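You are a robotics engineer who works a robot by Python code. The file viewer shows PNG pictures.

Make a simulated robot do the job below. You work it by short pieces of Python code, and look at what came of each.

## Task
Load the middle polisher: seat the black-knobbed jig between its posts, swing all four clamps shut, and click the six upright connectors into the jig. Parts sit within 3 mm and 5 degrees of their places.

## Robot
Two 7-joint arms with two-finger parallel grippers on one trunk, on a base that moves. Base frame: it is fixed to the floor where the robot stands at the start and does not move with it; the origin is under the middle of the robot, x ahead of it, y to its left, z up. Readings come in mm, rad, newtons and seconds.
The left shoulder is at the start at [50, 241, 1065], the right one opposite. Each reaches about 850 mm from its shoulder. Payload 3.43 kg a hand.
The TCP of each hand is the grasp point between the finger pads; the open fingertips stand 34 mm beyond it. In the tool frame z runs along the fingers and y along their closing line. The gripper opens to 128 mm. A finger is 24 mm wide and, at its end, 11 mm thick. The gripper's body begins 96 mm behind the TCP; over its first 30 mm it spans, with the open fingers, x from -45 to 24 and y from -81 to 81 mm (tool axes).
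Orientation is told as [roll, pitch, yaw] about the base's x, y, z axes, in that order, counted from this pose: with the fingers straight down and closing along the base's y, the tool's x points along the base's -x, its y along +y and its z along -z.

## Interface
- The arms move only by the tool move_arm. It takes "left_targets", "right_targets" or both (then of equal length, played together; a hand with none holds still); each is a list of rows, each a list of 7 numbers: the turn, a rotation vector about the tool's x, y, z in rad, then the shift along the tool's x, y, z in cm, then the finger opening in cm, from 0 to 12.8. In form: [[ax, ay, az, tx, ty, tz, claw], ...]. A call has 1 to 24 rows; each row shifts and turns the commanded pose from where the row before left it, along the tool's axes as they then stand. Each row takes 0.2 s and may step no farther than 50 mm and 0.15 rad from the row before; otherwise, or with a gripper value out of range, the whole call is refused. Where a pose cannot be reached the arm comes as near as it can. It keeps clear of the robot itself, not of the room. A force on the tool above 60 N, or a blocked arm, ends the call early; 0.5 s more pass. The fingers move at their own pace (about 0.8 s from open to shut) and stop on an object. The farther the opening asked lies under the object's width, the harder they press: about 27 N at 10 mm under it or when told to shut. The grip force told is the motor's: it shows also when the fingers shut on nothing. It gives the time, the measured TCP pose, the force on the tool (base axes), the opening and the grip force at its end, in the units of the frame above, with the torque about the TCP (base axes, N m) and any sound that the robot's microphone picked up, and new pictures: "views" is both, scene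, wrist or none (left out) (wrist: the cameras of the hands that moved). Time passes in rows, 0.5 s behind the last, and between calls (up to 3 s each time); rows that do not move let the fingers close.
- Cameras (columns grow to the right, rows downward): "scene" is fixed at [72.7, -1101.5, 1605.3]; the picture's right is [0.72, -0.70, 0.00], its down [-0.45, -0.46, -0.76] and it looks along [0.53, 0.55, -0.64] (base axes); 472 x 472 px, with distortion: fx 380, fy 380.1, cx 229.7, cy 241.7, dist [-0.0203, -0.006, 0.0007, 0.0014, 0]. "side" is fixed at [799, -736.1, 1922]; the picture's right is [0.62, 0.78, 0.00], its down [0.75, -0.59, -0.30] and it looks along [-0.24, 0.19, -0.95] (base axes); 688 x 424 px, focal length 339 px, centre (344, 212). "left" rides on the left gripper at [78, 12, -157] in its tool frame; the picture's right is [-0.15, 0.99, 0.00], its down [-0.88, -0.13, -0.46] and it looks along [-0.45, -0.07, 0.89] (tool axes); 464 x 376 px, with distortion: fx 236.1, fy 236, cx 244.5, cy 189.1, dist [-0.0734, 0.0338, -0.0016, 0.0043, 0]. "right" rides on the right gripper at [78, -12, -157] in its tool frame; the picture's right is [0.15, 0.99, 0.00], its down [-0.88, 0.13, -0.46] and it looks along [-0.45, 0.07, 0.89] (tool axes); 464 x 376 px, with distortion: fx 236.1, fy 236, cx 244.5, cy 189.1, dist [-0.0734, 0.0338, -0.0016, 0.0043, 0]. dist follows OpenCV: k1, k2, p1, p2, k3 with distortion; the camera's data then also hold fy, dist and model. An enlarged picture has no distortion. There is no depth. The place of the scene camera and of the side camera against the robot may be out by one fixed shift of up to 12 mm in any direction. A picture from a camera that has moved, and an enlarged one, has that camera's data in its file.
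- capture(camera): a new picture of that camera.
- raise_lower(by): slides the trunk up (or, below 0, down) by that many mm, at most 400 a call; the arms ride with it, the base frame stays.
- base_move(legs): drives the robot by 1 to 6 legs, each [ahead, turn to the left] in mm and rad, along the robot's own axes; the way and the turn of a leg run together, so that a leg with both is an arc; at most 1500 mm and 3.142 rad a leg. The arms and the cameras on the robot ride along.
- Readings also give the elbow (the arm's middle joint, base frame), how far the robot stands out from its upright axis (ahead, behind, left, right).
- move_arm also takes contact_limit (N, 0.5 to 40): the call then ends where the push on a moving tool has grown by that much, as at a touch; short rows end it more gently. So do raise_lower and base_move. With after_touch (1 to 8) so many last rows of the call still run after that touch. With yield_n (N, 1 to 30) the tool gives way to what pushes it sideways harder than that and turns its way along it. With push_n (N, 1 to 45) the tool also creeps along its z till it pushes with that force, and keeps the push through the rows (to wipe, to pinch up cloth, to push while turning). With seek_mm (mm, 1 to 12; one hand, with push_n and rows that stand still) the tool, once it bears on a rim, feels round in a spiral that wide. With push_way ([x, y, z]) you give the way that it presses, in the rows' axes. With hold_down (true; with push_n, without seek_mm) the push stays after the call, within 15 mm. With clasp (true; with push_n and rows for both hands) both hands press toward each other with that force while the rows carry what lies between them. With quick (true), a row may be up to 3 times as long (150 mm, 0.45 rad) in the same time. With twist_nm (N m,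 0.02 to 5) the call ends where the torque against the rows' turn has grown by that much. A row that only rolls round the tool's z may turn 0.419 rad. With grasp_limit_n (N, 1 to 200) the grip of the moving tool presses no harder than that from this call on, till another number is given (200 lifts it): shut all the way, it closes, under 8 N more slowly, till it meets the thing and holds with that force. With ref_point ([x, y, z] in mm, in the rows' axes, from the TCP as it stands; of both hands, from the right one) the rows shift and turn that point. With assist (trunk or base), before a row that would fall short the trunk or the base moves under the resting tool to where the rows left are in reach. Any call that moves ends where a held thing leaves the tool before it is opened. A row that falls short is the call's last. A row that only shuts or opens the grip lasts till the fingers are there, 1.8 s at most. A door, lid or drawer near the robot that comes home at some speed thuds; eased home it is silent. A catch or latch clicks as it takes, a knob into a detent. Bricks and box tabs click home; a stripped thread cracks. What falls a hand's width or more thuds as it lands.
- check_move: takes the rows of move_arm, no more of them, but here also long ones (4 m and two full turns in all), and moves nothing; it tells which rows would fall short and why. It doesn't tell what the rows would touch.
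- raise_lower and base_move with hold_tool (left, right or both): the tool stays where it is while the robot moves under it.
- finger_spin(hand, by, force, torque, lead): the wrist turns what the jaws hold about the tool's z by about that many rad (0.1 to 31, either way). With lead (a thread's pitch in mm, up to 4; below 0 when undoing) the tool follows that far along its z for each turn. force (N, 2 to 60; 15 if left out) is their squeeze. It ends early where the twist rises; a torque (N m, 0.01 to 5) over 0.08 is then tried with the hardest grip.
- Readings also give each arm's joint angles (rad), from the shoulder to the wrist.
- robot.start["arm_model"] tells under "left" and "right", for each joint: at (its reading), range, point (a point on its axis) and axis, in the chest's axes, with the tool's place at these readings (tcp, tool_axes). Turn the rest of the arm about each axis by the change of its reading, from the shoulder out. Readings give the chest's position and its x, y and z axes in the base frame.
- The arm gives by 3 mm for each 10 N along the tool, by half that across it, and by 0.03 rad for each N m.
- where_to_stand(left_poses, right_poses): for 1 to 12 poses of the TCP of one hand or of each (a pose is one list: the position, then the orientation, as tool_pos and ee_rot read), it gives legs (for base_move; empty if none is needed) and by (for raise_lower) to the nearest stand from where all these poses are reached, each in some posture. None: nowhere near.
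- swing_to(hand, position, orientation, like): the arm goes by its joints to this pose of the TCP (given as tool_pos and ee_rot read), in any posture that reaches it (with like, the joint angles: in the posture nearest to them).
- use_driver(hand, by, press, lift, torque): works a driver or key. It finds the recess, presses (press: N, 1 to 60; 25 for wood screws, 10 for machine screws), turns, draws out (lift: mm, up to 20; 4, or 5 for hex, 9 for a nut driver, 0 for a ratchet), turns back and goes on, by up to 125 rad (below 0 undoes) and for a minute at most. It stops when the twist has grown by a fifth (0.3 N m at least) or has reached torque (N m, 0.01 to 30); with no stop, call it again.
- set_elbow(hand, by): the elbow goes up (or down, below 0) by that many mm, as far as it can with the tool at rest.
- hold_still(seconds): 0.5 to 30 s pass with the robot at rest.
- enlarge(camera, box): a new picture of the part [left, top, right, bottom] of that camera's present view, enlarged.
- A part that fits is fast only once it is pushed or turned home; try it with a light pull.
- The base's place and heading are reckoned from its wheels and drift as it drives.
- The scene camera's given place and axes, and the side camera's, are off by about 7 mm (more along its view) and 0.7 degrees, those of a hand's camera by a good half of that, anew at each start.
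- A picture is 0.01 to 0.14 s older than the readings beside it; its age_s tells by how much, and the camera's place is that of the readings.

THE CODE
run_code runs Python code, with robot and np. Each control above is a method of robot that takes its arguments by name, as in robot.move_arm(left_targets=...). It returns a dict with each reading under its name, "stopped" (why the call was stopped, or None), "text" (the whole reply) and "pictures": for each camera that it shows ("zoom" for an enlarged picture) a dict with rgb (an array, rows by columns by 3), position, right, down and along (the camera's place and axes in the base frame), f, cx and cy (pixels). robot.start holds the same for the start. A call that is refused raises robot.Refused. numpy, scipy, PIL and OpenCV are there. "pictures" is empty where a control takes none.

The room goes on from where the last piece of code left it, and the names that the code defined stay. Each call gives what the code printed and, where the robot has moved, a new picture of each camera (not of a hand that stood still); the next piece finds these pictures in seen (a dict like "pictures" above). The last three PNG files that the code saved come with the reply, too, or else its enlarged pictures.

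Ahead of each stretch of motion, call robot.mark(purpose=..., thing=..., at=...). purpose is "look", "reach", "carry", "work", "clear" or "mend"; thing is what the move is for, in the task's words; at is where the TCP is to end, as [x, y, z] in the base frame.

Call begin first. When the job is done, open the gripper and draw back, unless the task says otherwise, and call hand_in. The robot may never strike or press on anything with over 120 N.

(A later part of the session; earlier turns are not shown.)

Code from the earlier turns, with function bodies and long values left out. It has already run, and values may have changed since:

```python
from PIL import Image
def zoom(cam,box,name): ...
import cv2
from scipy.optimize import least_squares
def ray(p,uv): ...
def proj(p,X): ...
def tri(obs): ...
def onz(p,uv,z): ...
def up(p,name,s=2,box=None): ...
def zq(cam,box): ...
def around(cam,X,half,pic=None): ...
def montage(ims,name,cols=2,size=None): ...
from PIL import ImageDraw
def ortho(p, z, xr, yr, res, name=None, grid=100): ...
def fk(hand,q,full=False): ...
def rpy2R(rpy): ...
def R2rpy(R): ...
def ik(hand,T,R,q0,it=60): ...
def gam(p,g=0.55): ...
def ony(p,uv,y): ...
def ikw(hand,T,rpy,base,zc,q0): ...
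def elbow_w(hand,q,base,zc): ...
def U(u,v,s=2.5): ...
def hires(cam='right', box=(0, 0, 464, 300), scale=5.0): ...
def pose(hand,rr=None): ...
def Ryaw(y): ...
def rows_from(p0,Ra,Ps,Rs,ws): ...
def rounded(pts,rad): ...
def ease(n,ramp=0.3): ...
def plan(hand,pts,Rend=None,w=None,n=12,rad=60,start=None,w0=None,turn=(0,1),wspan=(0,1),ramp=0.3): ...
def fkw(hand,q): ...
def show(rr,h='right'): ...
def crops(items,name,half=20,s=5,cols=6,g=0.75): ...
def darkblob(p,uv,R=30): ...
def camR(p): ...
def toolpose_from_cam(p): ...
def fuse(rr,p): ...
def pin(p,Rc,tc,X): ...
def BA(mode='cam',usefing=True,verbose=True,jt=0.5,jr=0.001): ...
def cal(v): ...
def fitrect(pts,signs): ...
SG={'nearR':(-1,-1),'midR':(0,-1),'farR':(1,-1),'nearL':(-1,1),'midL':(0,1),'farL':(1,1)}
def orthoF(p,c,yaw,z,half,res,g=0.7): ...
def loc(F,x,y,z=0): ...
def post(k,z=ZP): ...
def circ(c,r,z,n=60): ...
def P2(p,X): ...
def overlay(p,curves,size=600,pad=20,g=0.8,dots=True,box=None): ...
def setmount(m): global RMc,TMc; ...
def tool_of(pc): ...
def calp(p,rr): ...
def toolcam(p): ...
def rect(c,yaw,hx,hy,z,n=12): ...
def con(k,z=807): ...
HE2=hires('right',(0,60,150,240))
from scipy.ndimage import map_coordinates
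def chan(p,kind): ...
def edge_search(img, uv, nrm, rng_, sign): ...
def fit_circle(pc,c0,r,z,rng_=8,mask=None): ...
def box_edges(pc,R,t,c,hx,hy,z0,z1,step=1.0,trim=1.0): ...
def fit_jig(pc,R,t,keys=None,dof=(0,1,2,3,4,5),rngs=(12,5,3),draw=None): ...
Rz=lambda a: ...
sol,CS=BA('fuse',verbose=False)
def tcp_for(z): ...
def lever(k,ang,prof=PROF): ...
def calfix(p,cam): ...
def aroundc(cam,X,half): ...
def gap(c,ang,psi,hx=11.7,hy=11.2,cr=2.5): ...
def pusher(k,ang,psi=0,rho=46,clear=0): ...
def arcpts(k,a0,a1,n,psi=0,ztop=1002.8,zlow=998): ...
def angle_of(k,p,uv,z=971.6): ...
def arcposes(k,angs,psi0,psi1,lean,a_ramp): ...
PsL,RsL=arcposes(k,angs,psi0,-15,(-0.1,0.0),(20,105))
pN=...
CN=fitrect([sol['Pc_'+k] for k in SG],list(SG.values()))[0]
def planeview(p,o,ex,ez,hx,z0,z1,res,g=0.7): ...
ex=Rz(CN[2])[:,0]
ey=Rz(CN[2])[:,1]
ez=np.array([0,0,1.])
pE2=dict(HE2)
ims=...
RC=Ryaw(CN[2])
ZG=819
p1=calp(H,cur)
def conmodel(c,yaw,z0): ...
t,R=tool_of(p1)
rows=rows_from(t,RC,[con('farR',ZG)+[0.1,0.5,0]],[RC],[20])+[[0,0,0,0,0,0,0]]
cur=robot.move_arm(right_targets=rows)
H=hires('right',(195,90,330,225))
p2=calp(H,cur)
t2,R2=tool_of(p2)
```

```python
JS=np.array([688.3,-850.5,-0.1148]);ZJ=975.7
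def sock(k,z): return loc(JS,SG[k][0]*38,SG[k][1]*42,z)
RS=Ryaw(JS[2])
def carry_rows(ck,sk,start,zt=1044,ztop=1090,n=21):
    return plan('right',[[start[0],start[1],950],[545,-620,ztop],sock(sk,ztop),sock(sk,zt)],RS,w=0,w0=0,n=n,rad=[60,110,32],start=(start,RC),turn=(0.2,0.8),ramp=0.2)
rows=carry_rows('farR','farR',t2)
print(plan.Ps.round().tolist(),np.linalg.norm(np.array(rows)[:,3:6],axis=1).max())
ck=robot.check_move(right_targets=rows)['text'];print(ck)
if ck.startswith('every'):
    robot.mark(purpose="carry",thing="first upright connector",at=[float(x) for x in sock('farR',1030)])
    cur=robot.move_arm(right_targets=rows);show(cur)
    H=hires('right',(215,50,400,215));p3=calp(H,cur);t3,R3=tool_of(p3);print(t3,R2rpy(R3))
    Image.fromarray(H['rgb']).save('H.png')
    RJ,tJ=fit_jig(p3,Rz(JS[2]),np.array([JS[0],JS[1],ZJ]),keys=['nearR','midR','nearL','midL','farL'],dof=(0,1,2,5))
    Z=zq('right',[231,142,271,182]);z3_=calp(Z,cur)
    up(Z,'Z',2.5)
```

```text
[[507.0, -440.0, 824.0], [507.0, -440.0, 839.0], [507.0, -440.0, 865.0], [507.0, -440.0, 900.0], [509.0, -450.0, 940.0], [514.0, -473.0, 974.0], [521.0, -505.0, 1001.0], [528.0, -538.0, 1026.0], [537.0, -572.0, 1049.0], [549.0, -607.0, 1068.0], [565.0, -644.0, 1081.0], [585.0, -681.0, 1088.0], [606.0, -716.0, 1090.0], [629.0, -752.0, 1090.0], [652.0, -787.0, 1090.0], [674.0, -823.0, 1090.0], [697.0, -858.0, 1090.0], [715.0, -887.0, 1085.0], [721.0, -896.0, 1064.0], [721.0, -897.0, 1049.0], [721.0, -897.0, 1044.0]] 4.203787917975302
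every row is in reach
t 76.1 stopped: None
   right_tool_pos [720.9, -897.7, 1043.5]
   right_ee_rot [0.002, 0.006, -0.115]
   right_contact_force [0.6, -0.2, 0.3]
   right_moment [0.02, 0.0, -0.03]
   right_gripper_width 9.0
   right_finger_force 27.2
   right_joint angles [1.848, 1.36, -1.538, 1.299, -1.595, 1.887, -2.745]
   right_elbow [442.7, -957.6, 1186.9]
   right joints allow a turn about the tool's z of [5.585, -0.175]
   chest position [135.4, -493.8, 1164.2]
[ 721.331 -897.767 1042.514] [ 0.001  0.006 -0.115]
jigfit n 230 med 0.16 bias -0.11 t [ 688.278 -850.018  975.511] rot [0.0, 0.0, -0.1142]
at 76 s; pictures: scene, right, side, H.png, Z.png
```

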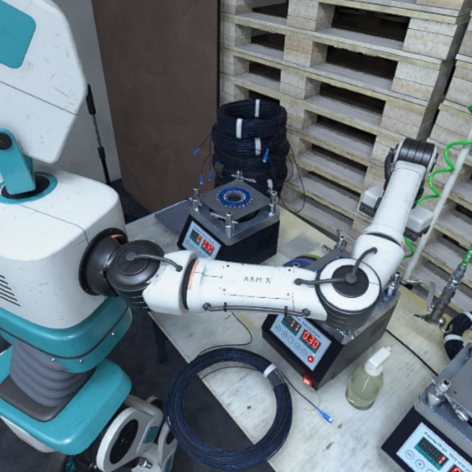

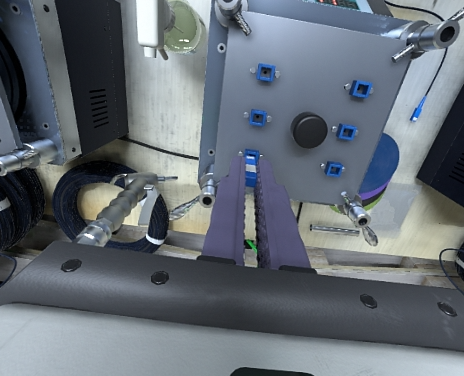

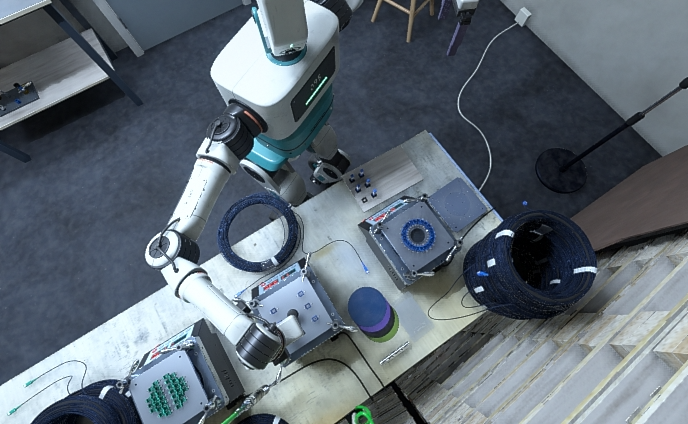

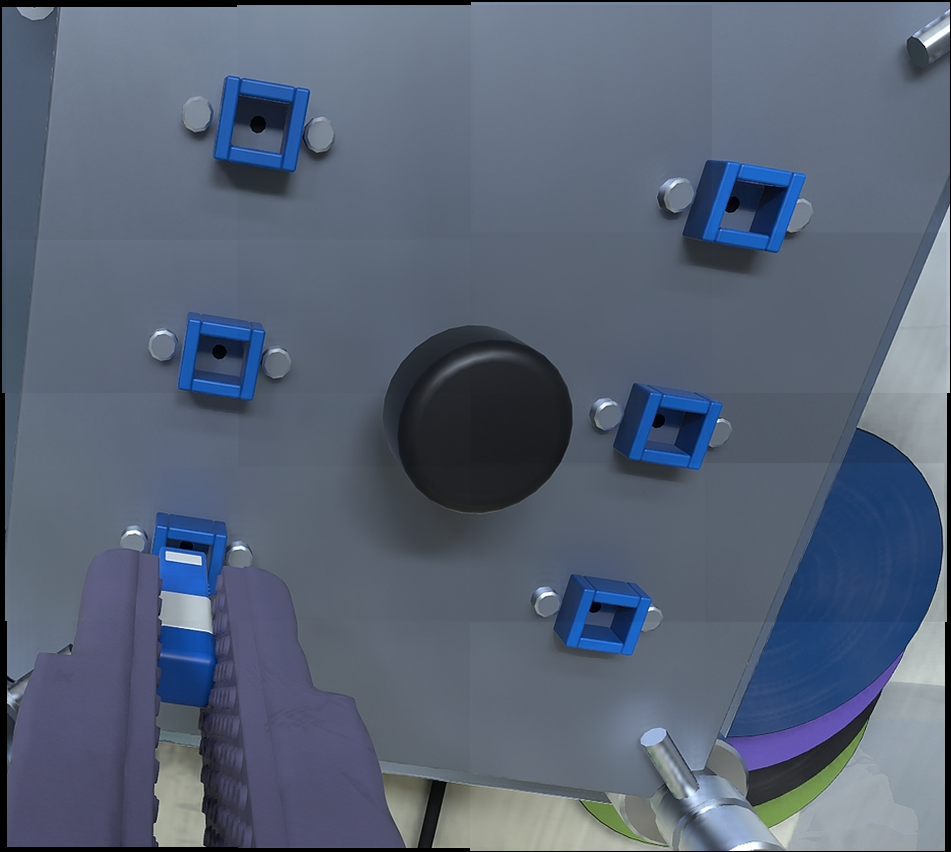

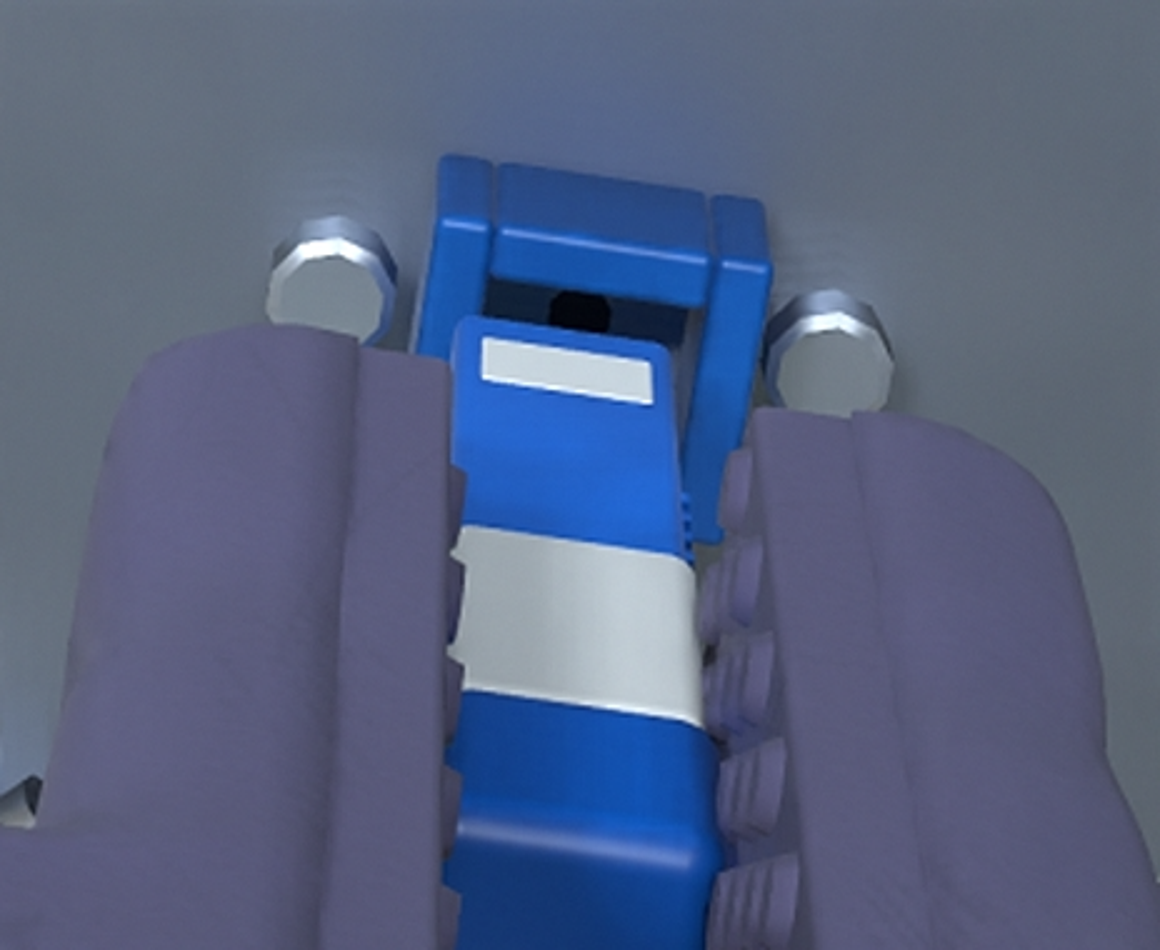

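```python
zt_=toolcam(Z)
for n,uv,z in[('edge',(564,328),62.3),('edge',(564,328),61),('label',(567,370.5),57.5),('whitebot',(578,541),37.3),('capbot',(582,704),21.3)]:
    print(n,onz(zt_,U(*uv),z))
print('from grasp',R2.T@(con('farR',757)+[0,0.8,0]-t2),R2.T@(con('farR',782)+[0,0.8,0]-t2),R2.T@(con('farR',798)+[0,0.8,0]-t2))
sk=RJ@[38,-42,0]+tJ;print('socket in tool',R3.T@(sk-t3),sk)
print('socket inner edge seen',onz(z3_,U(490,276),tJ[2])-sk,onz(z3_,U(703,307),tJ[2])-sk)
for uv in[(490,276),(703,307)]: print(RJ.T@(onz(z3_,U(*uv),tJ[2])-sk))
for uv in[(484,337),(651,361),(483,379),(653,404),(456,320),(669,352)]:
    o,d=ray(zt_,U(*uv));print(o+d*(3.9-o[0])/d[0])
q=aroundc('scene',sock('farR',990),18);q2=aroundc('side',sock('farR',990),18);montage([q,q2],'m1')
```

```text
edge [ 3.669  0.169 62.3  ]
edge [ 4.11   0.085 61.   ]
label [ 3.606  0.252 57.5  ]
whitebot [ 4.384  0.321 37.3  ]
capbot [ 4.831  0.194 21.3  ]
from grasp [ 0.282  0.64  62.199] [ 0.425  0.632 37.2  ] [ 0.517  0.627 21.2  ]
socket in tool [-0.123  1.617 67.005] [ 721.243 -896.076  975.511]
socket inner edge seen [-4.384 -3.968  0.   ] [-3.413  4.687  0.   ]
[-3.903 -4.442  0.   ]
[-3.925  4.268  0.   ]
[ 3.9   -3.064 59.133]
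[ 3.9    3.552 59.219]
[ 3.9   -3.086 54.261]
[ 3.9    3.513 54.271]
[ 3.9   -4.183 60.659]
[ 3.9    4.303 60.606]
at 76 s; pictures: m1.png
```

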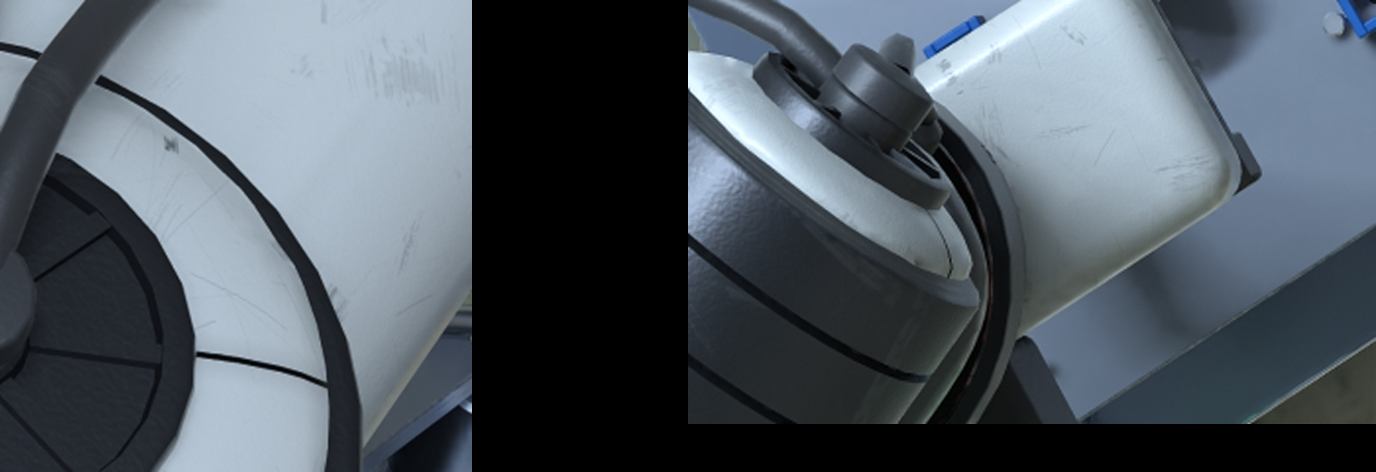

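```python
def label_uv(Z):
    f=Z['rgb'].astype(np.float32);b=(f[...,2]-f[...,0])/(f[...,2]+f[...,0]+15)
    m=((b<0.3)&(f.mean(2)>90)).astype(np.uint8)
    n,lab,stt,cen=cv2.connectedComponentsWithStats(m,connectivity=4)
    exp=P2(toolcam(Z),[3.9,0.2,56.7])[0];k=(Z['f']/2200)**2
    c=[(np.linalg.norm(cen[i]-exp),i) for i in range(1,n) if 700*k<stt[i,4]<1700*k and stt[i,2]>2*stt[i,3]]
    d,i=min(c);return cen[i],stt[i,4]/k,d
def measure(sk,keys,ztip,box=(215,50,400,215)):
    global H,pm,Z
    H=hires('right',box);pm=calp(H,cur);t,R=tool_of(pm)
    RJ,tJ=fit_jig(pm,Rz(JS[2]),np.array([JS[0],JS[1],ZJ]),keys=keys,dof=(0,1,2,5))
    Z=zq('right',[231,142,271,182]);uv,ar,d=label_uv(Z)
    l=onz(toolcam(Z),uv,ztip-5.5);tip=np.array([l[0]-3.63,l[1]-0.05,ztip])
    s=RJ@[SG[sk][0]*38,SG[sk][1]*42,0]+tJ;e=s-(t+R@tip)
    print('label',uv,round(ar),'tip',tip,'tool',t,R2rpy(R),'socket-tip',e)
    return t,R,e
print(Z['f'],label_uv(Z),U(567,370.5))
e=sk-(t3+R3@[0.25,0.17,62.2]);print(e)
rows=rows_from(t3,RS,[t3+[e[0],e[1],-1.6],t3+[e[0],e[1],e[2]+1.6]],[RS]*2,[0,0])
cur=robot.move_arm(right_targets=rows);show(cur)
t,R,e=measure('farR',['nearR','midR','nearL','midL','farL'],62.2)
up(Z,'Z',2)
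```

```text
2236.0 (array([226.313, 147.848]), np.float64(1151.9900409944923), np.float64(0.24940652966660182)) (226.5, 147.9)
[ 0.508  1.402 -4.806]
t 76.9 stopped: None
   right_tool_pos [720.5, -896.5, 1040.4]
   right_ee_rot [0.002, 0.006, -0.115]
   right_contact_force [0.2, 0.6, 0.3]
   right_moment [0.01, -0.04, 0.0]
   right_gripper_width 9.0
   right_finger_force 26.9
   right_joint angles [1.841, 1.36, -1.539, 1.304, -1.593, 1.878, -2.74]
   right_elbow [445.6, -954.1, 1186.2]
   right joints allow a turn about the tool's z of [5.585, -0.175]
   chest position [135.4, -493.8, 1164.1]
jigfit n 230 med 0.17 bias -0.12 t [ 687.956 -849.846  976.109] rot [0.0, 0.0, -0.1149]
label [226.09  147.859] 1156 tip [ 0.252  0.109 62.2  ] tool [ 721.581 -895.903 1040.089] [ 0.001  0.005 -0.116] socket-tip [-0.144 -0.286 -1.782]
at 77 s; pictures: scene, right, side, Z.png
```

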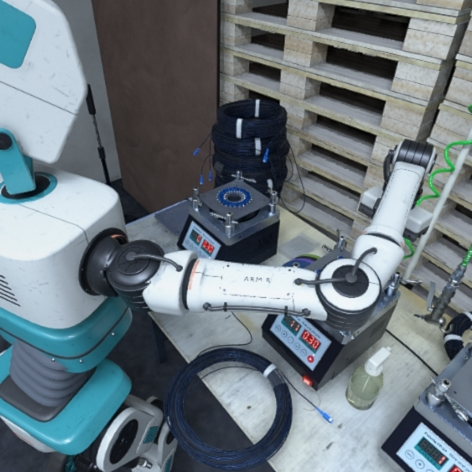

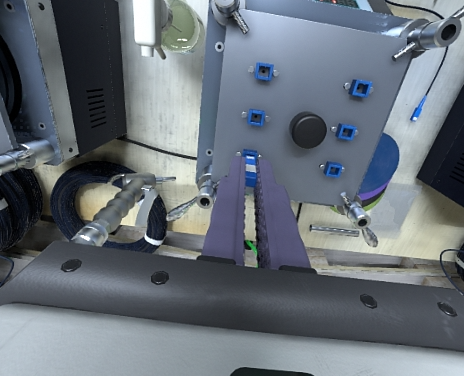

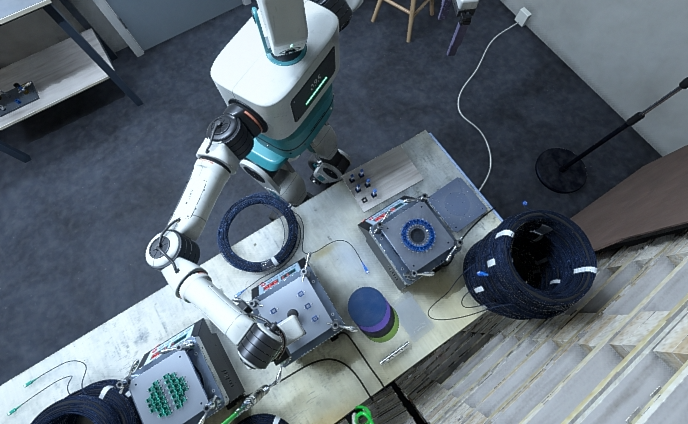

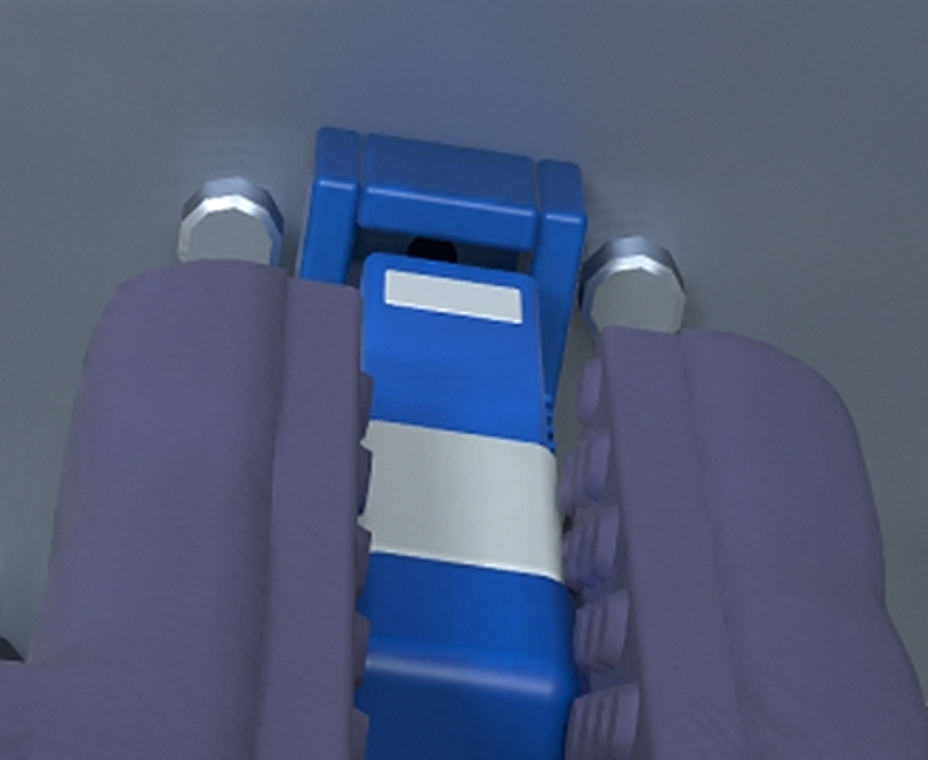

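```python
t_ins=t.copy();e_ins=e.copy()
ds=[0.5,1.5,2.7,4,5.5,7,8.5,10,11.2,12.4,13.6]
rows=rows_from(t,RS,[t+[e[0],e[1],-d] for d in ds],[RS]*len(ds),[0]*len(ds))
robot.mark(purpose="work",thing="first upright connector",at=[float(x) for x in t+e-[0,0,8.5]])
cur=robot.move_arm(right_targets=rows,contact_limit=8);show(cur)
t,R,e=measure('farR',['nearR','midR','nearL','midL','farL'],62.2)
up(Z,'Z',2)
```

```text
t 79.2 stopped: stopped in row 9 (right hand): the force on the tool changed by as much as was asked; the commanded pose now lies on the row's line, as far along as the tool got
   right_tool_pos [723.1, -896.0, 1035.0]
   right_ee_rot [0.0, 0.006, -0.115]
   right_contact_force [0.7, 0.2, 1.0]
   right_moment [-0.04, -0.05, -0.01]
   right_gripper_width 9.0
   right_finger_force 27.3
   right_joint angles [1.829, 1.365, -1.539, 1.309, -1.593, 1.866, -2.738]
   right_elbow [441.5, -960.0, 1185.4]
   right joints allow a turn about the tool's z of [5.585, -0.175]
   chest position [135.4, -493.8, 1164.1]
   stopped in row 9 (right hand) the force on the tool changed by as much as was asked; the commanded pose now lies on the row's line, as far along as the tool got
jigfit n 230 med 0.19 bias -0.11 t [ 689.16  -849.519  976.042] rot [0.0, 0.0, -0.1146]
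label [224.886 147.689] 1160 tip [ 0.251 -0.009 62.2  ] tool [ 722.92  -895.696 1035.231] [-0.001  0.006 -0.116] socket-tip [-0.201  0.1    3.008]
at 79 s; pictures: scene, right, side, Z.png
```

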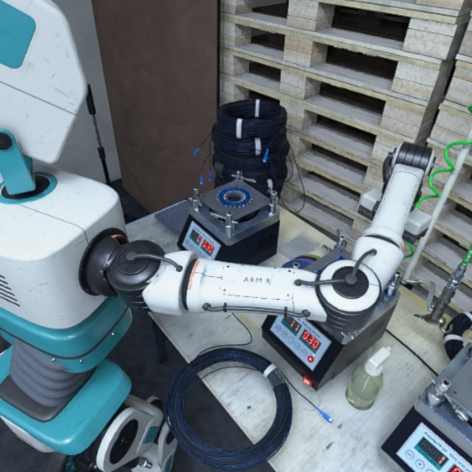

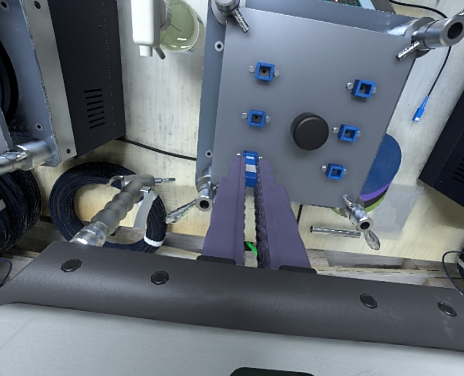

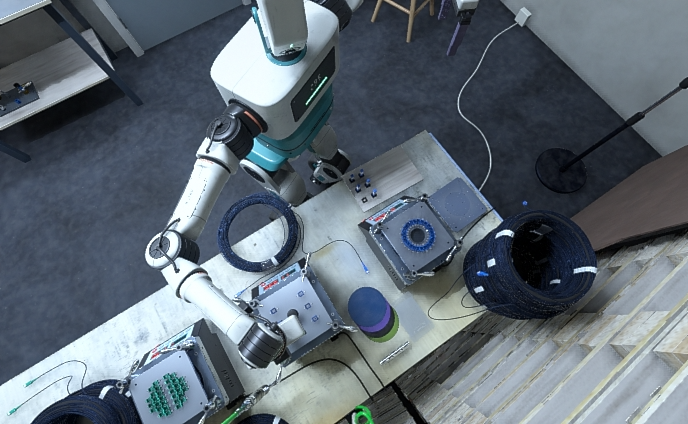

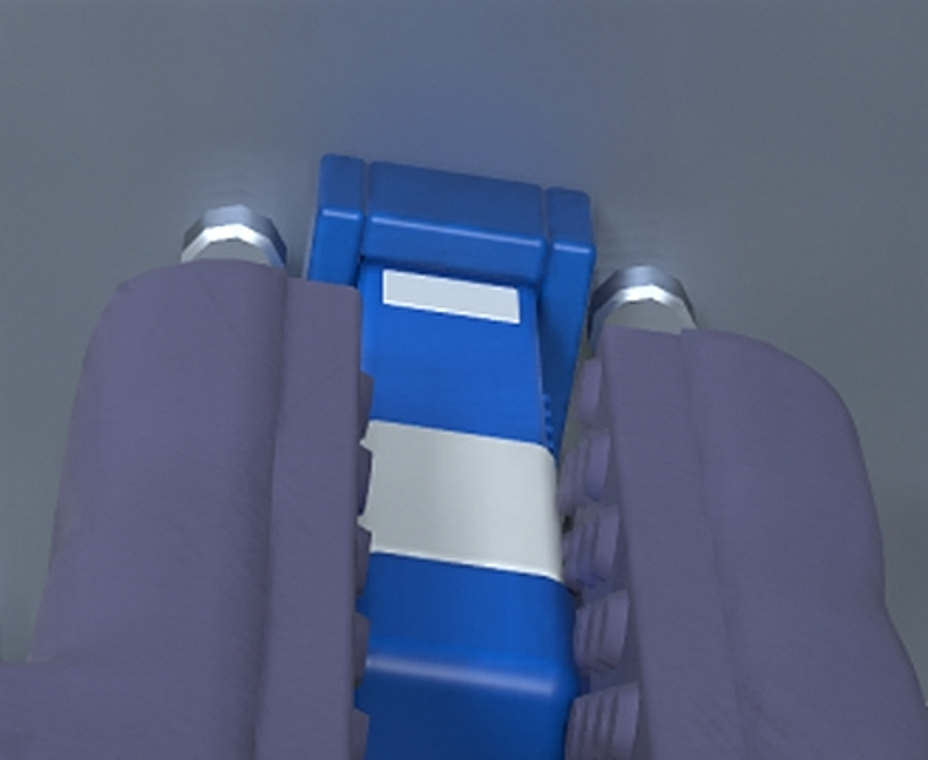

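```python
rows=[[0,0,0,0,0,0.15,0]]*9
cur=robot.move_arm(right_targets=rows,contact_limit=22);show(cur)
def depth_now(sk,keys,box=(215,50,400,215)):
    global H,pm,Z
    H=hires('right',box);pm=calp(H,cur);t,R=tool_of(pm)
    RJ,tJ=fit_jig(pm,Rz(JS[2]),np.array([JS[0],JS[1],ZJ]),keys=keys,dof=(0,1,2,5))
    Z=zq('right',[231,142,271,182])
    s=RJ@[SG[sk][0]*38,SG[sk][1]*42,0]+tJ
    # height of the white sleeve's lower edge over the socket's rim
    hs=np.arange(9,34,0.05);uv=P2(calp(Z,cur),s+RJ@[-4,0,0]+np.outer(hs,[0,0,1]))
    b=map_coordinates(chan(Z,'blue'),uv.T[::-1],order=1);h=hs[np.argmax(b<0.35)]
    print('tool',t,R2rpy(R),'socket in tool',R.T@(s-t),'sleeve over rim',round(h,2))
    return t,R,h
t,R,h=depth_now('farR',['nearR','midR','nearL','midL','farL'])
up(Z,'Z',2)
```

```text
t 81.4 stopped: None
   right_tool_pos [722.6, -896.4, 1029.0]
   right_ee_rot [-0.003, -0.002, -0.116]
   right_contact_force [0.3, -2.0, 15.3]
   right_moment [-0.15, 0.02, 0.02]
   right_gripper_width 9.0
   right_finger_force 26.7
   right_joint angles [1.81, 1.374, -1.539, 1.321, -1.593, 1.841, -2.733]
   right_elbow [440.2, -957.7, 1181.8]
   right joints allow a turn about the tool's z of [5.585, -0.175]
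   chest position [134.7, -493.7, 1164.6]
   heard snap
jigfit n 230 med 0.14 bias -0.14 t [ 688.697 -850.541  976.06 ] rot [0.0, 0.0, -0.1133]
tool [ 722.148 -896.212 1028.916] [-0.003 -0.001 -0.116] socket in tool [ 0.474 -0.241 52.857] sleeve over rim 15.75
at 81 s; pictures: scene, right, side, Z.png
```

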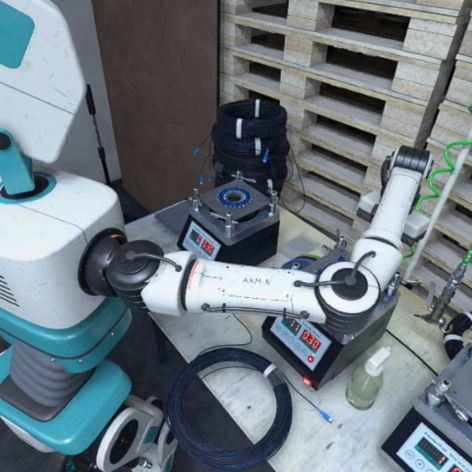

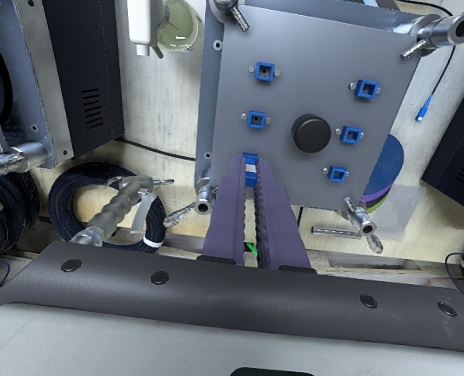

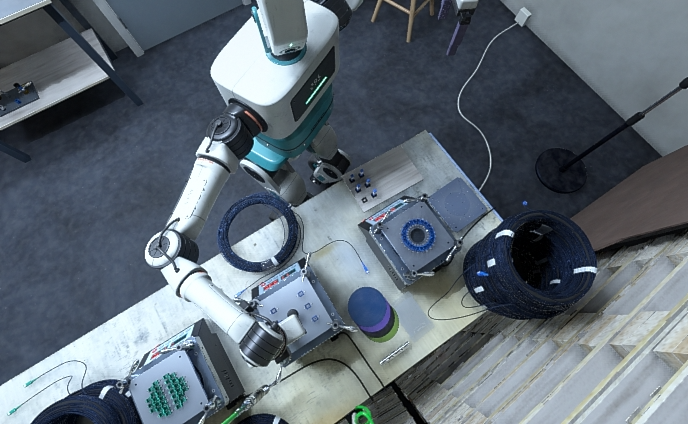

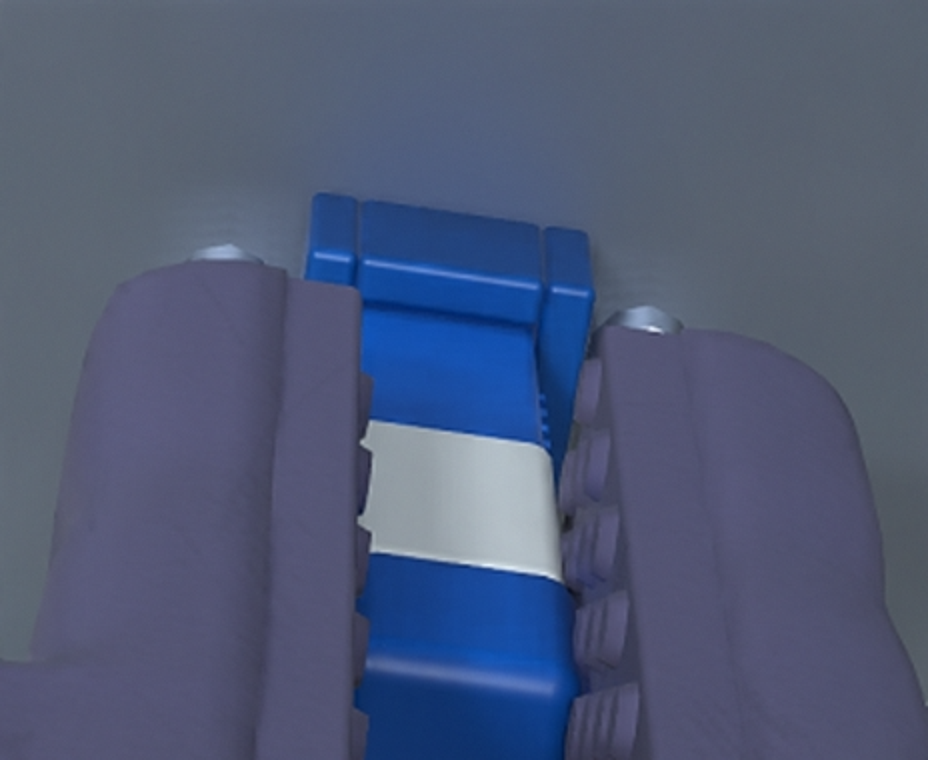

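```python
cur=robot.move_arm(right_targets=[[0,0,0,0,0,-0.4,0],[0,0,0,0,0,-0.3,0],[0,0,0,0,0,-0.2,0]]);show(cur)
t,R,h=depth_now('farR',['nearR','midR','nearL','midL','farL'])
```

```text
t 82.2 stopped: None
   right_tool_pos [722.8, -896.7, 1029.0]
   right_ee_rot [0.002, 0.006, -0.114]
   right_contact_force [0.2, 1.4, -1.7]
   right_moment [0.07, -0.07, -0.01]
   right_gripper_width 9.0
   right_finger_force 26.5
   right_joint angles [1.812, 1.374, -1.536, 1.319, -1.59, 1.848, -2.737]
   right_elbow [440.2, -957.7, 1181.8]
   right joints allow a turn about the tool's z of [5.585, -0.175]
   chest position [136.5, -494.5, 1163.7]
jigfit n 230 med 0.2 bias -0.12 t [ 688.328 -850.411  975.774] rot [0.0, 0.0, -0.1132]
tool [ 722.198 -896.428 1028.45 ] [ 0.001  0.006 -0.114] socket in tool [ 0.518 -0.178 52.68 ] sleeve over rim 16.0
at 82 s; pictures: scene, side, 420_zoom.png, 421_zoom.png, 422_zoom.png
```

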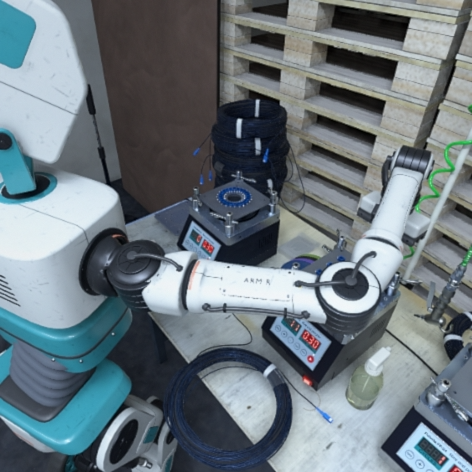

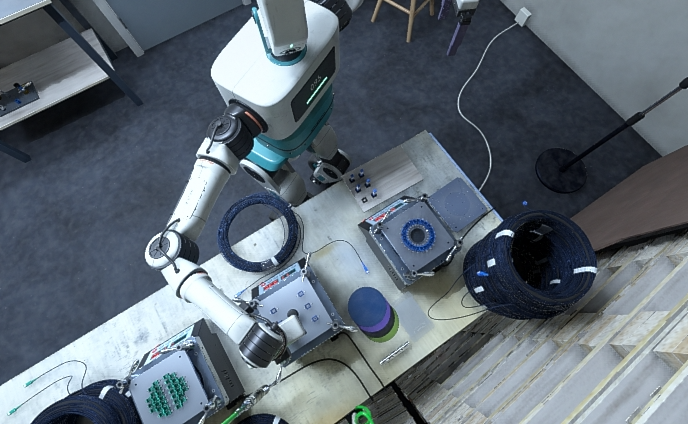

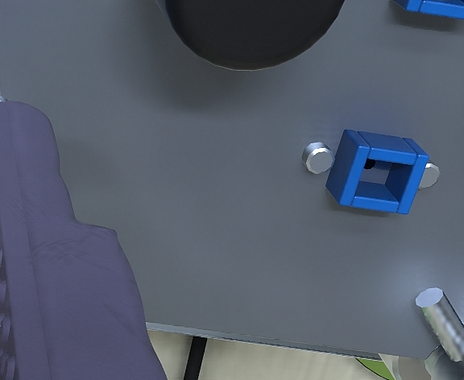

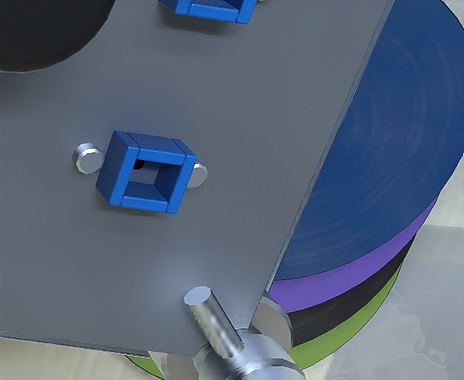

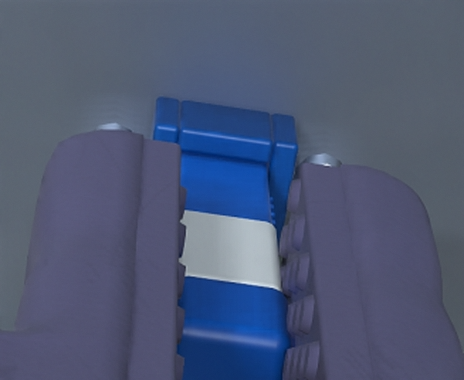

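```python
cur=robot.move_arm(right_targets=[[0,0,0,0,0,-0.15,0]]);show(cur)
t,R,h=depth_now('farR',['nearR','midR','nearL','midL','farL'])
COFF=np.array([0.2,0.6,0])
def go_fetch(ck,name,prev,t_cmd):
    global cur
    robot.mark(purpose="clear",thing=prev+" upright connector",at=[float(t_cmd[0]),float(t_cmd[1]),1075.])
    cur=robot.move_arm(right_targets=[[0,0,0,0,0,0,2.2]])
    t0=pose('right')[0];T=con(ck,ZG)+COFF
    rows=plan('right',[[t0[0],t0[1],1085],[545,-600,1085],T+[0,0,125],T],RC,w=24,w0=22,n=20,rad=[25,110,50],start=(t0,RS),turn=(0.2,0.7),wspan=(0.2,0.21),ramp=0.22)
    rows=[r_[:6]+[2.2] for r_ in rows]
    print('max step',np.linalg.norm(np.array(rows)[:,3:6],axis=1).max())
    ckt=robot.check_move(right_targets=rows)['text'];print(ckt)
    assert ckt.startswith('every')
    robot.mark(purpose="reach",thing=name+" upright connector",at=[float(x) for x in T])
    cur=robot.move_arm(right_targets=rows);show(cur)
def find_cap(ck):
    global H,pm
    H=hires('right',(210,135,300,210));pm=calp(H,cur);t,R=tool_of(pm)
    c=con(ck,0)+COFF;Rc=Rz(CN[2])
    for rg in(22,6,3):
        M,N=box_edges(pm,Rc,c,(0,0),4.45,4.95,798.8,806.3,step=0.5,trim=1.8)
        e,s_=edge_search(chan(pm,'blue'),P2(pm,M@Rc.T+c),N,rg,-1);ok=s_>0.08
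        s=least_squares(lambda y:((P2(pm,M@Rc.T+c+[y[0],y[1],0])-e)*N).sum(1)[ok]+y[2],np.zeros(3),loss='soft_l1');c=c+[s.x[0],s.x[1],0]
    d=c+[0,0,ZG]-t
    print('cap n',ok.sum(),'med',np.median(np.abs(s.fun)).round(2),'bias',s.x[2].round(2),'cap-model',c-con(ck,0),'to go',d,'rpy',R2rpy(R))
    overlay(pm,[M@Rc.T+c],500,pad=90).save('cap.png')
    return t,R,d
if cur['right_contact_force'][2]<-2.5 and h<17:
    go_fetch('midR','second','first',t)
    t,R,d=find_cap('midR')
```

```text
t 82.5 stopped: None
   right_tool_pos [722.9, -896.8, 1029.0]
   right_ee_rot [0.001, 0.007, -0.115]
   right_contact_force [0.4, 1.6, -6.7]
   right_moment [0.09, -0.01, -0.03]
   right_gripper_width 9.0
   right_finger_force 26.8
   right_joint angles [1.812, 1.37, -1.536, 1.316, -1.59, 1.852, -2.737]
   right_elbow [438.2, -959.2, 1183.8]
   right joints allow a turn about the tool's z of [5.585, -0.175]
   chest position [136.7, -494.8, 1163.8]
jigfit n 230 med 0.15 bias -0.13 t [ 687.99  -850.521  975.593] rot [0.0, 0.0, -0.1148]
tool [ 721.835 -896.699 1028.396] [ 0.002  0.008 -0.115] socket in tool [ 0.508 -0.082 52.808] sleeve over rim 16.15
max step 4.72490157050353
every row is in reach
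t 88.7 stopped: None
   right_tool_pos [461.4, -431.3, 821.9]
   right_ee_rot [0.0, 0.005, -0.153]
   right_contact_force [0.2, -0.2, 0.4]
   right_moment [0.01, 0.0, 0.01]
   right_gripper_width 22.0
   right_finger_force 0.0
   right_joint angles [1.496, 0.389, -1.857, 2.04, -1.777, 1.321, -0.956]
   right_elbow [573.3, -697.9, 1134.0]
   right joints allow a turn about the tool's z of [4.189, -2.094]
   chest position [136.0, -494.5, 1163.0]
cap n 48 med 1.16 bias 0.45 cap-model [0.178 0.57  0.   ] to go [ 0.714 -1.879 -3.036] rpy [ 0.001  0.005 -0.155]
at 89 s; pictures: scene, right, side, cap.png
```

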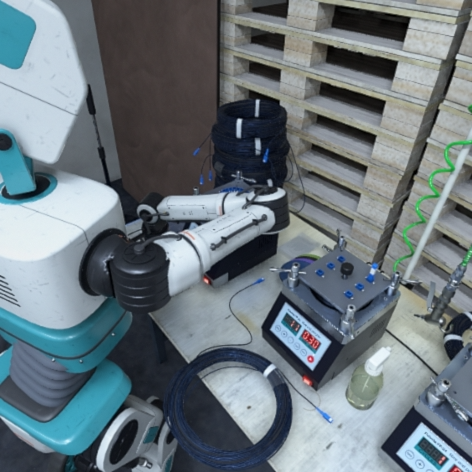

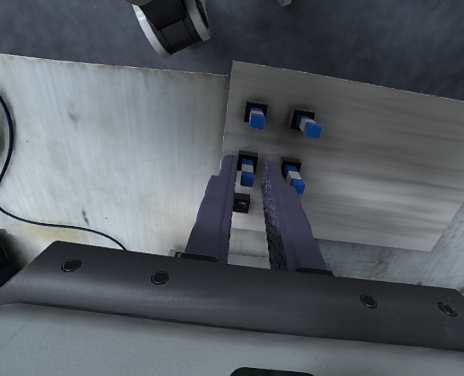

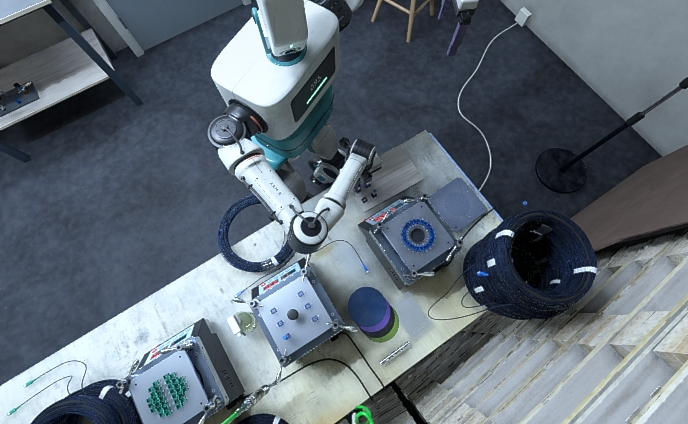

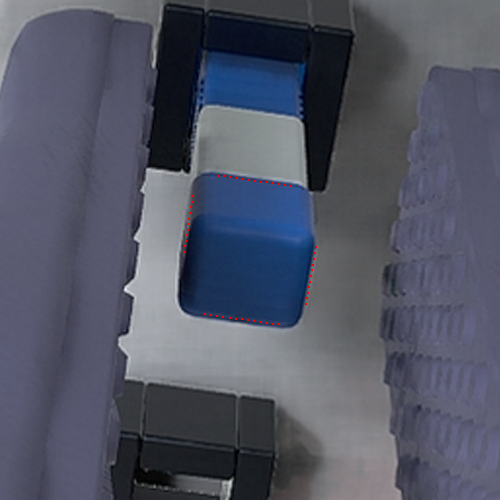

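```python
def grip_and_carry(ck,sk,name,t,d,keys,box,pre=(0.3,1.3,0)):
    global cur,ZT
    rows=(rows_from(t,RC,[t+d],[RC],[19]) if np.abs(d).max()>0.6 else [])+[[0,0,0,0,0,0,0]]
    cur=robot.move_arm(right_targets=rows);show(cur)
    Zg=zq('right',[231,142,271,182]);t2,R2=tool_of(calp(Zg,cur));ZT=t2[2]-757;print('tip z',ZT)
    assert 8<cur['right_gripper_width']<11
    T=sock(sk,ZJ+ZT+5.5)+pre
    rows=plan('right',[[t2[0],t2[1],950],[545,-620,1092],[T[0],T[1],1092],T],RS,w=0,w0=0,n=20,rad=[60,110,28],start=(t2,RC),turn=(0.2,0.8),ramp=0.2)
    print('max step',np.linalg.norm(np.array(rows)[:,3:6],axis=1).max())
    ckt=robot.check_move(right_targets=rows)['text'];print(ckt);assert ckt.startswith('every')
    robot.mark(purpose="carry",thing=name+" upright connector",at=[float(x) for x in T])
    cur=robot.move_arm(right_targets=rows);show(cur)
    out=measure(sk,keys,ZT,box);up(Z,'Z',2);Image.fromarray(H['rgb']).save('H.png')
    return out
t,R,e=grip_and_carry('midR','midR','second',t,d,['nearR','nearL','midL','farL'],(215,95,375,220))
```

```text
t 89.4 stopped: None
   right_tool_pos [462.6, -432.2, 820.1]
   right_ee_rot [0.002, 0.003, -0.153]
   right_contact_force [0.9, -1.5, 2.9]
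   right_moment [-0.02, -0.04, -0.05]
   right_gripper_width 9.1
   right_finger_force 27.2
   right_joint angles [1.492, 0.396, -1.861, 2.044, -1.784, 1.318, -0.956]
   right_elbow [573.5, -702.1, 1136.2]
   right joints allow a turn about the tool's z of [4.189, -2.094]
   chest position [135.9, -494.5, 1163.1]
tip z 62.911668580264404
max step 4.4098392009662915
every row is in reach
t 93.9 stopped: None
   right_tool_pos [684.4, -892.3, 1042.6]
   right_ee_rot [0.0, 0.007, -0.12]
   right_contact_force [0.7, -1.1, 0.1]
   right_moment [-0.01, 0.03, 0.01]
   right_gripper_width 9.1
   right_finger_force 26.3
   right_joint angles [2.023, 1.471, -1.705, 1.497, -1.548, 1.895, -2.649]
   right_elbow [412.4, -980.7, 1187.5]
   right joints allow a turn about the tool's z of [5.585, -0.349]
   chest position [135.7, -494.5, 1165.2]
jigfit n 184 med 0.14 bias -0.11 t [ 688.853 -849.558  975.196] rot [0.0, 0.0, -0.1154]
label [221.629 148.164] 1143 tip [-0.092 -0.267 62.912] tool [ 683.934 -891.941 1042.436] [-0.002  0.007 -0.12 ] socket-tip [ 0.495  0.986 -4.33 ]
at 94 s; pictures: scene, right, side, Z.png, H.png
```

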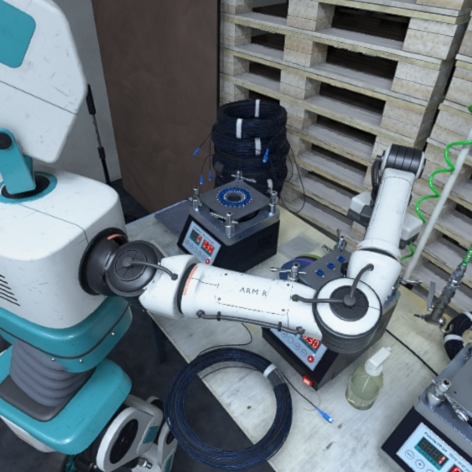

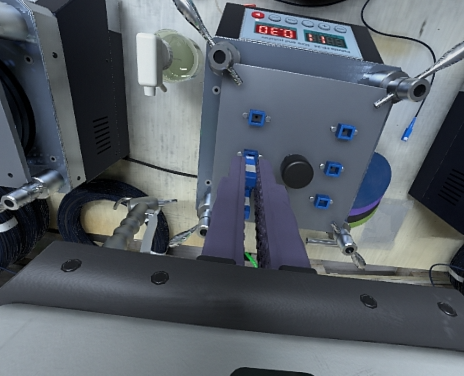

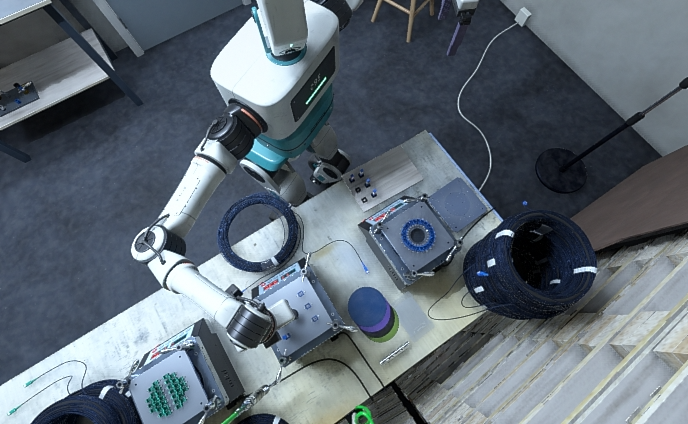

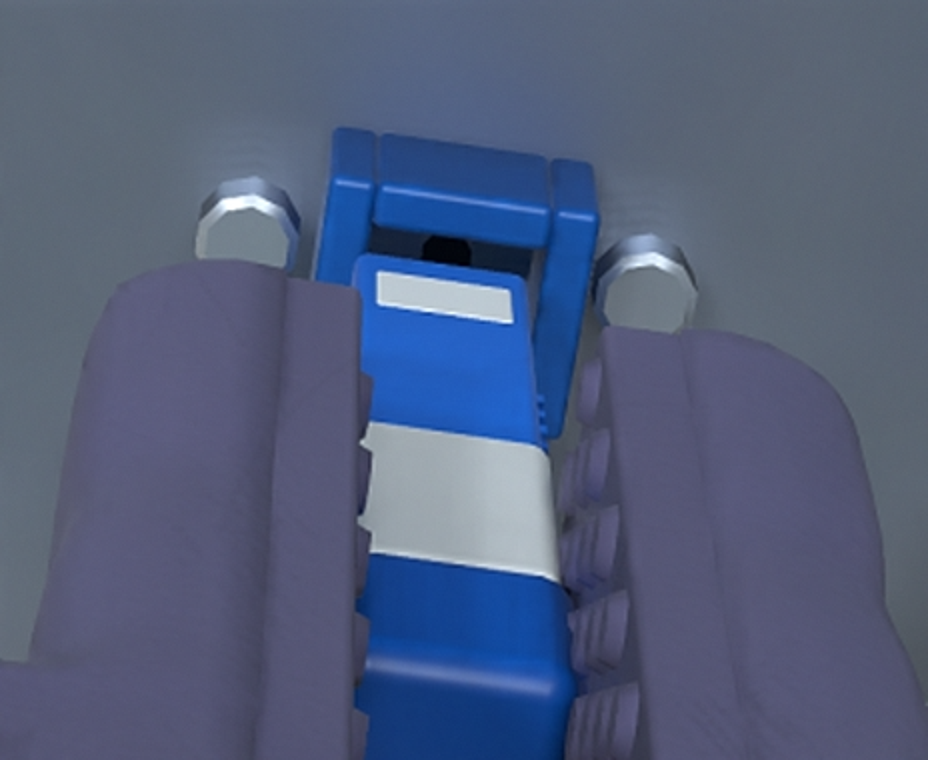

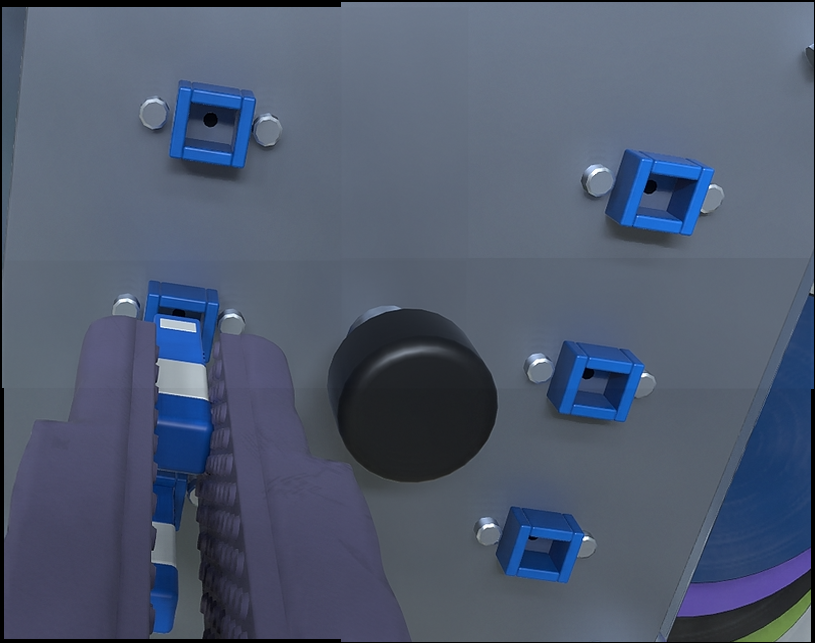

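```python
def insert(sk,name,t,e,keys,box):
    global cur
    h0=-e[2]
    ds=[0.3*h0,0.6*h0,h0-0.6,h0+0.6,h0+1.9,h0+3.4]
    robot.mark(purpose="work",thing=name+" upright connector",at=[float(x) for x in t+e-[0,0,9.3]])
    cur=robot.move_arm(right_targets=rows_from(t,RS,[t+[e[0],e[1],-d_] for d_ in ds],[RS]*len(ds),[0]*len(ds)),contact_limit=10);show(cur)
    t,R,e=measure(sk,keys,ZT,box);up(Z,'Z0',1.5)
    if e[2]<1.5: print('NOT ENTERED');return t,R,e,False
    return press(sk,t,e,keys,box)
def press(sk,t,e,keys,box):
    global cur
    D=9.3-e[2]+6.5
    cur=robot.move_arm(right_targets=[[0,0,0,0,0,D/70,0]]*7,contact_limit=25);show(cur)
    heard=cur.get('heard');fz=cur['right_contact_force'][2]
    tp,R,h=depth_now(sk,keys,box)
    if not heard or h>17.2: up(Z,'Z',1.5);print('NO SNAP');return tp,R,e,False
    back=D-(9.4-e[2])+2.4
    cur=robot.move_arm(right_targets=[[0,0,0,0,0,-back*f_/10,0] for f_ in(0.45,0.35,0.2)]);show(cur)
    tp,R,h=depth_now(sk,keys,box);up(Z,'Z',1.5)
    return tp,R,e,(cur['right_contact_force'][2]<-2 and h<17.2)
t,R,e,ok=insert('midR','second',t,e,['nearR','nearL','midL','farL'],(215,95,375,220));print(ok)
```

```text
t 95.5 stopped: None
   right_tool_pos [684.8, -891.7, 1036.6]
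   right_ee_rot [-0.004, 0.006, -0.122]
   right_contact_force [-0.2, -1.4, 3.6]
   right_moment [-0.06, 0.02, 0.0]
   right_gripper_width 9.1
   right_finger_force 27.0
   right_joint angles [2.011, 1.477, -1.709, 1.504, -1.55, 1.88, -2.646]
   right_elbow [412.1, -980.3, 1181.6]
   right joints allow a turn about the tool's z of [5.585, -0.349]
   chest position [135.4, -494.4, 1165.2]
jigfit n 184 med 0.14 bias -0.12 t [ 689.033 -850.378  974.913] rot [0.0, 0.0, -0.1168]
label [221.461 148.227] 1131 tip [-0.101 -0.282 62.912] tool [ 684.523 -891.668 1036.729] [-0.004  0.006 -0.121] socket-tip [-0.03   0.059  1.094]
NOT ENTERED
False
at 96 s; pictures: scene, right, side, Z0.png
```

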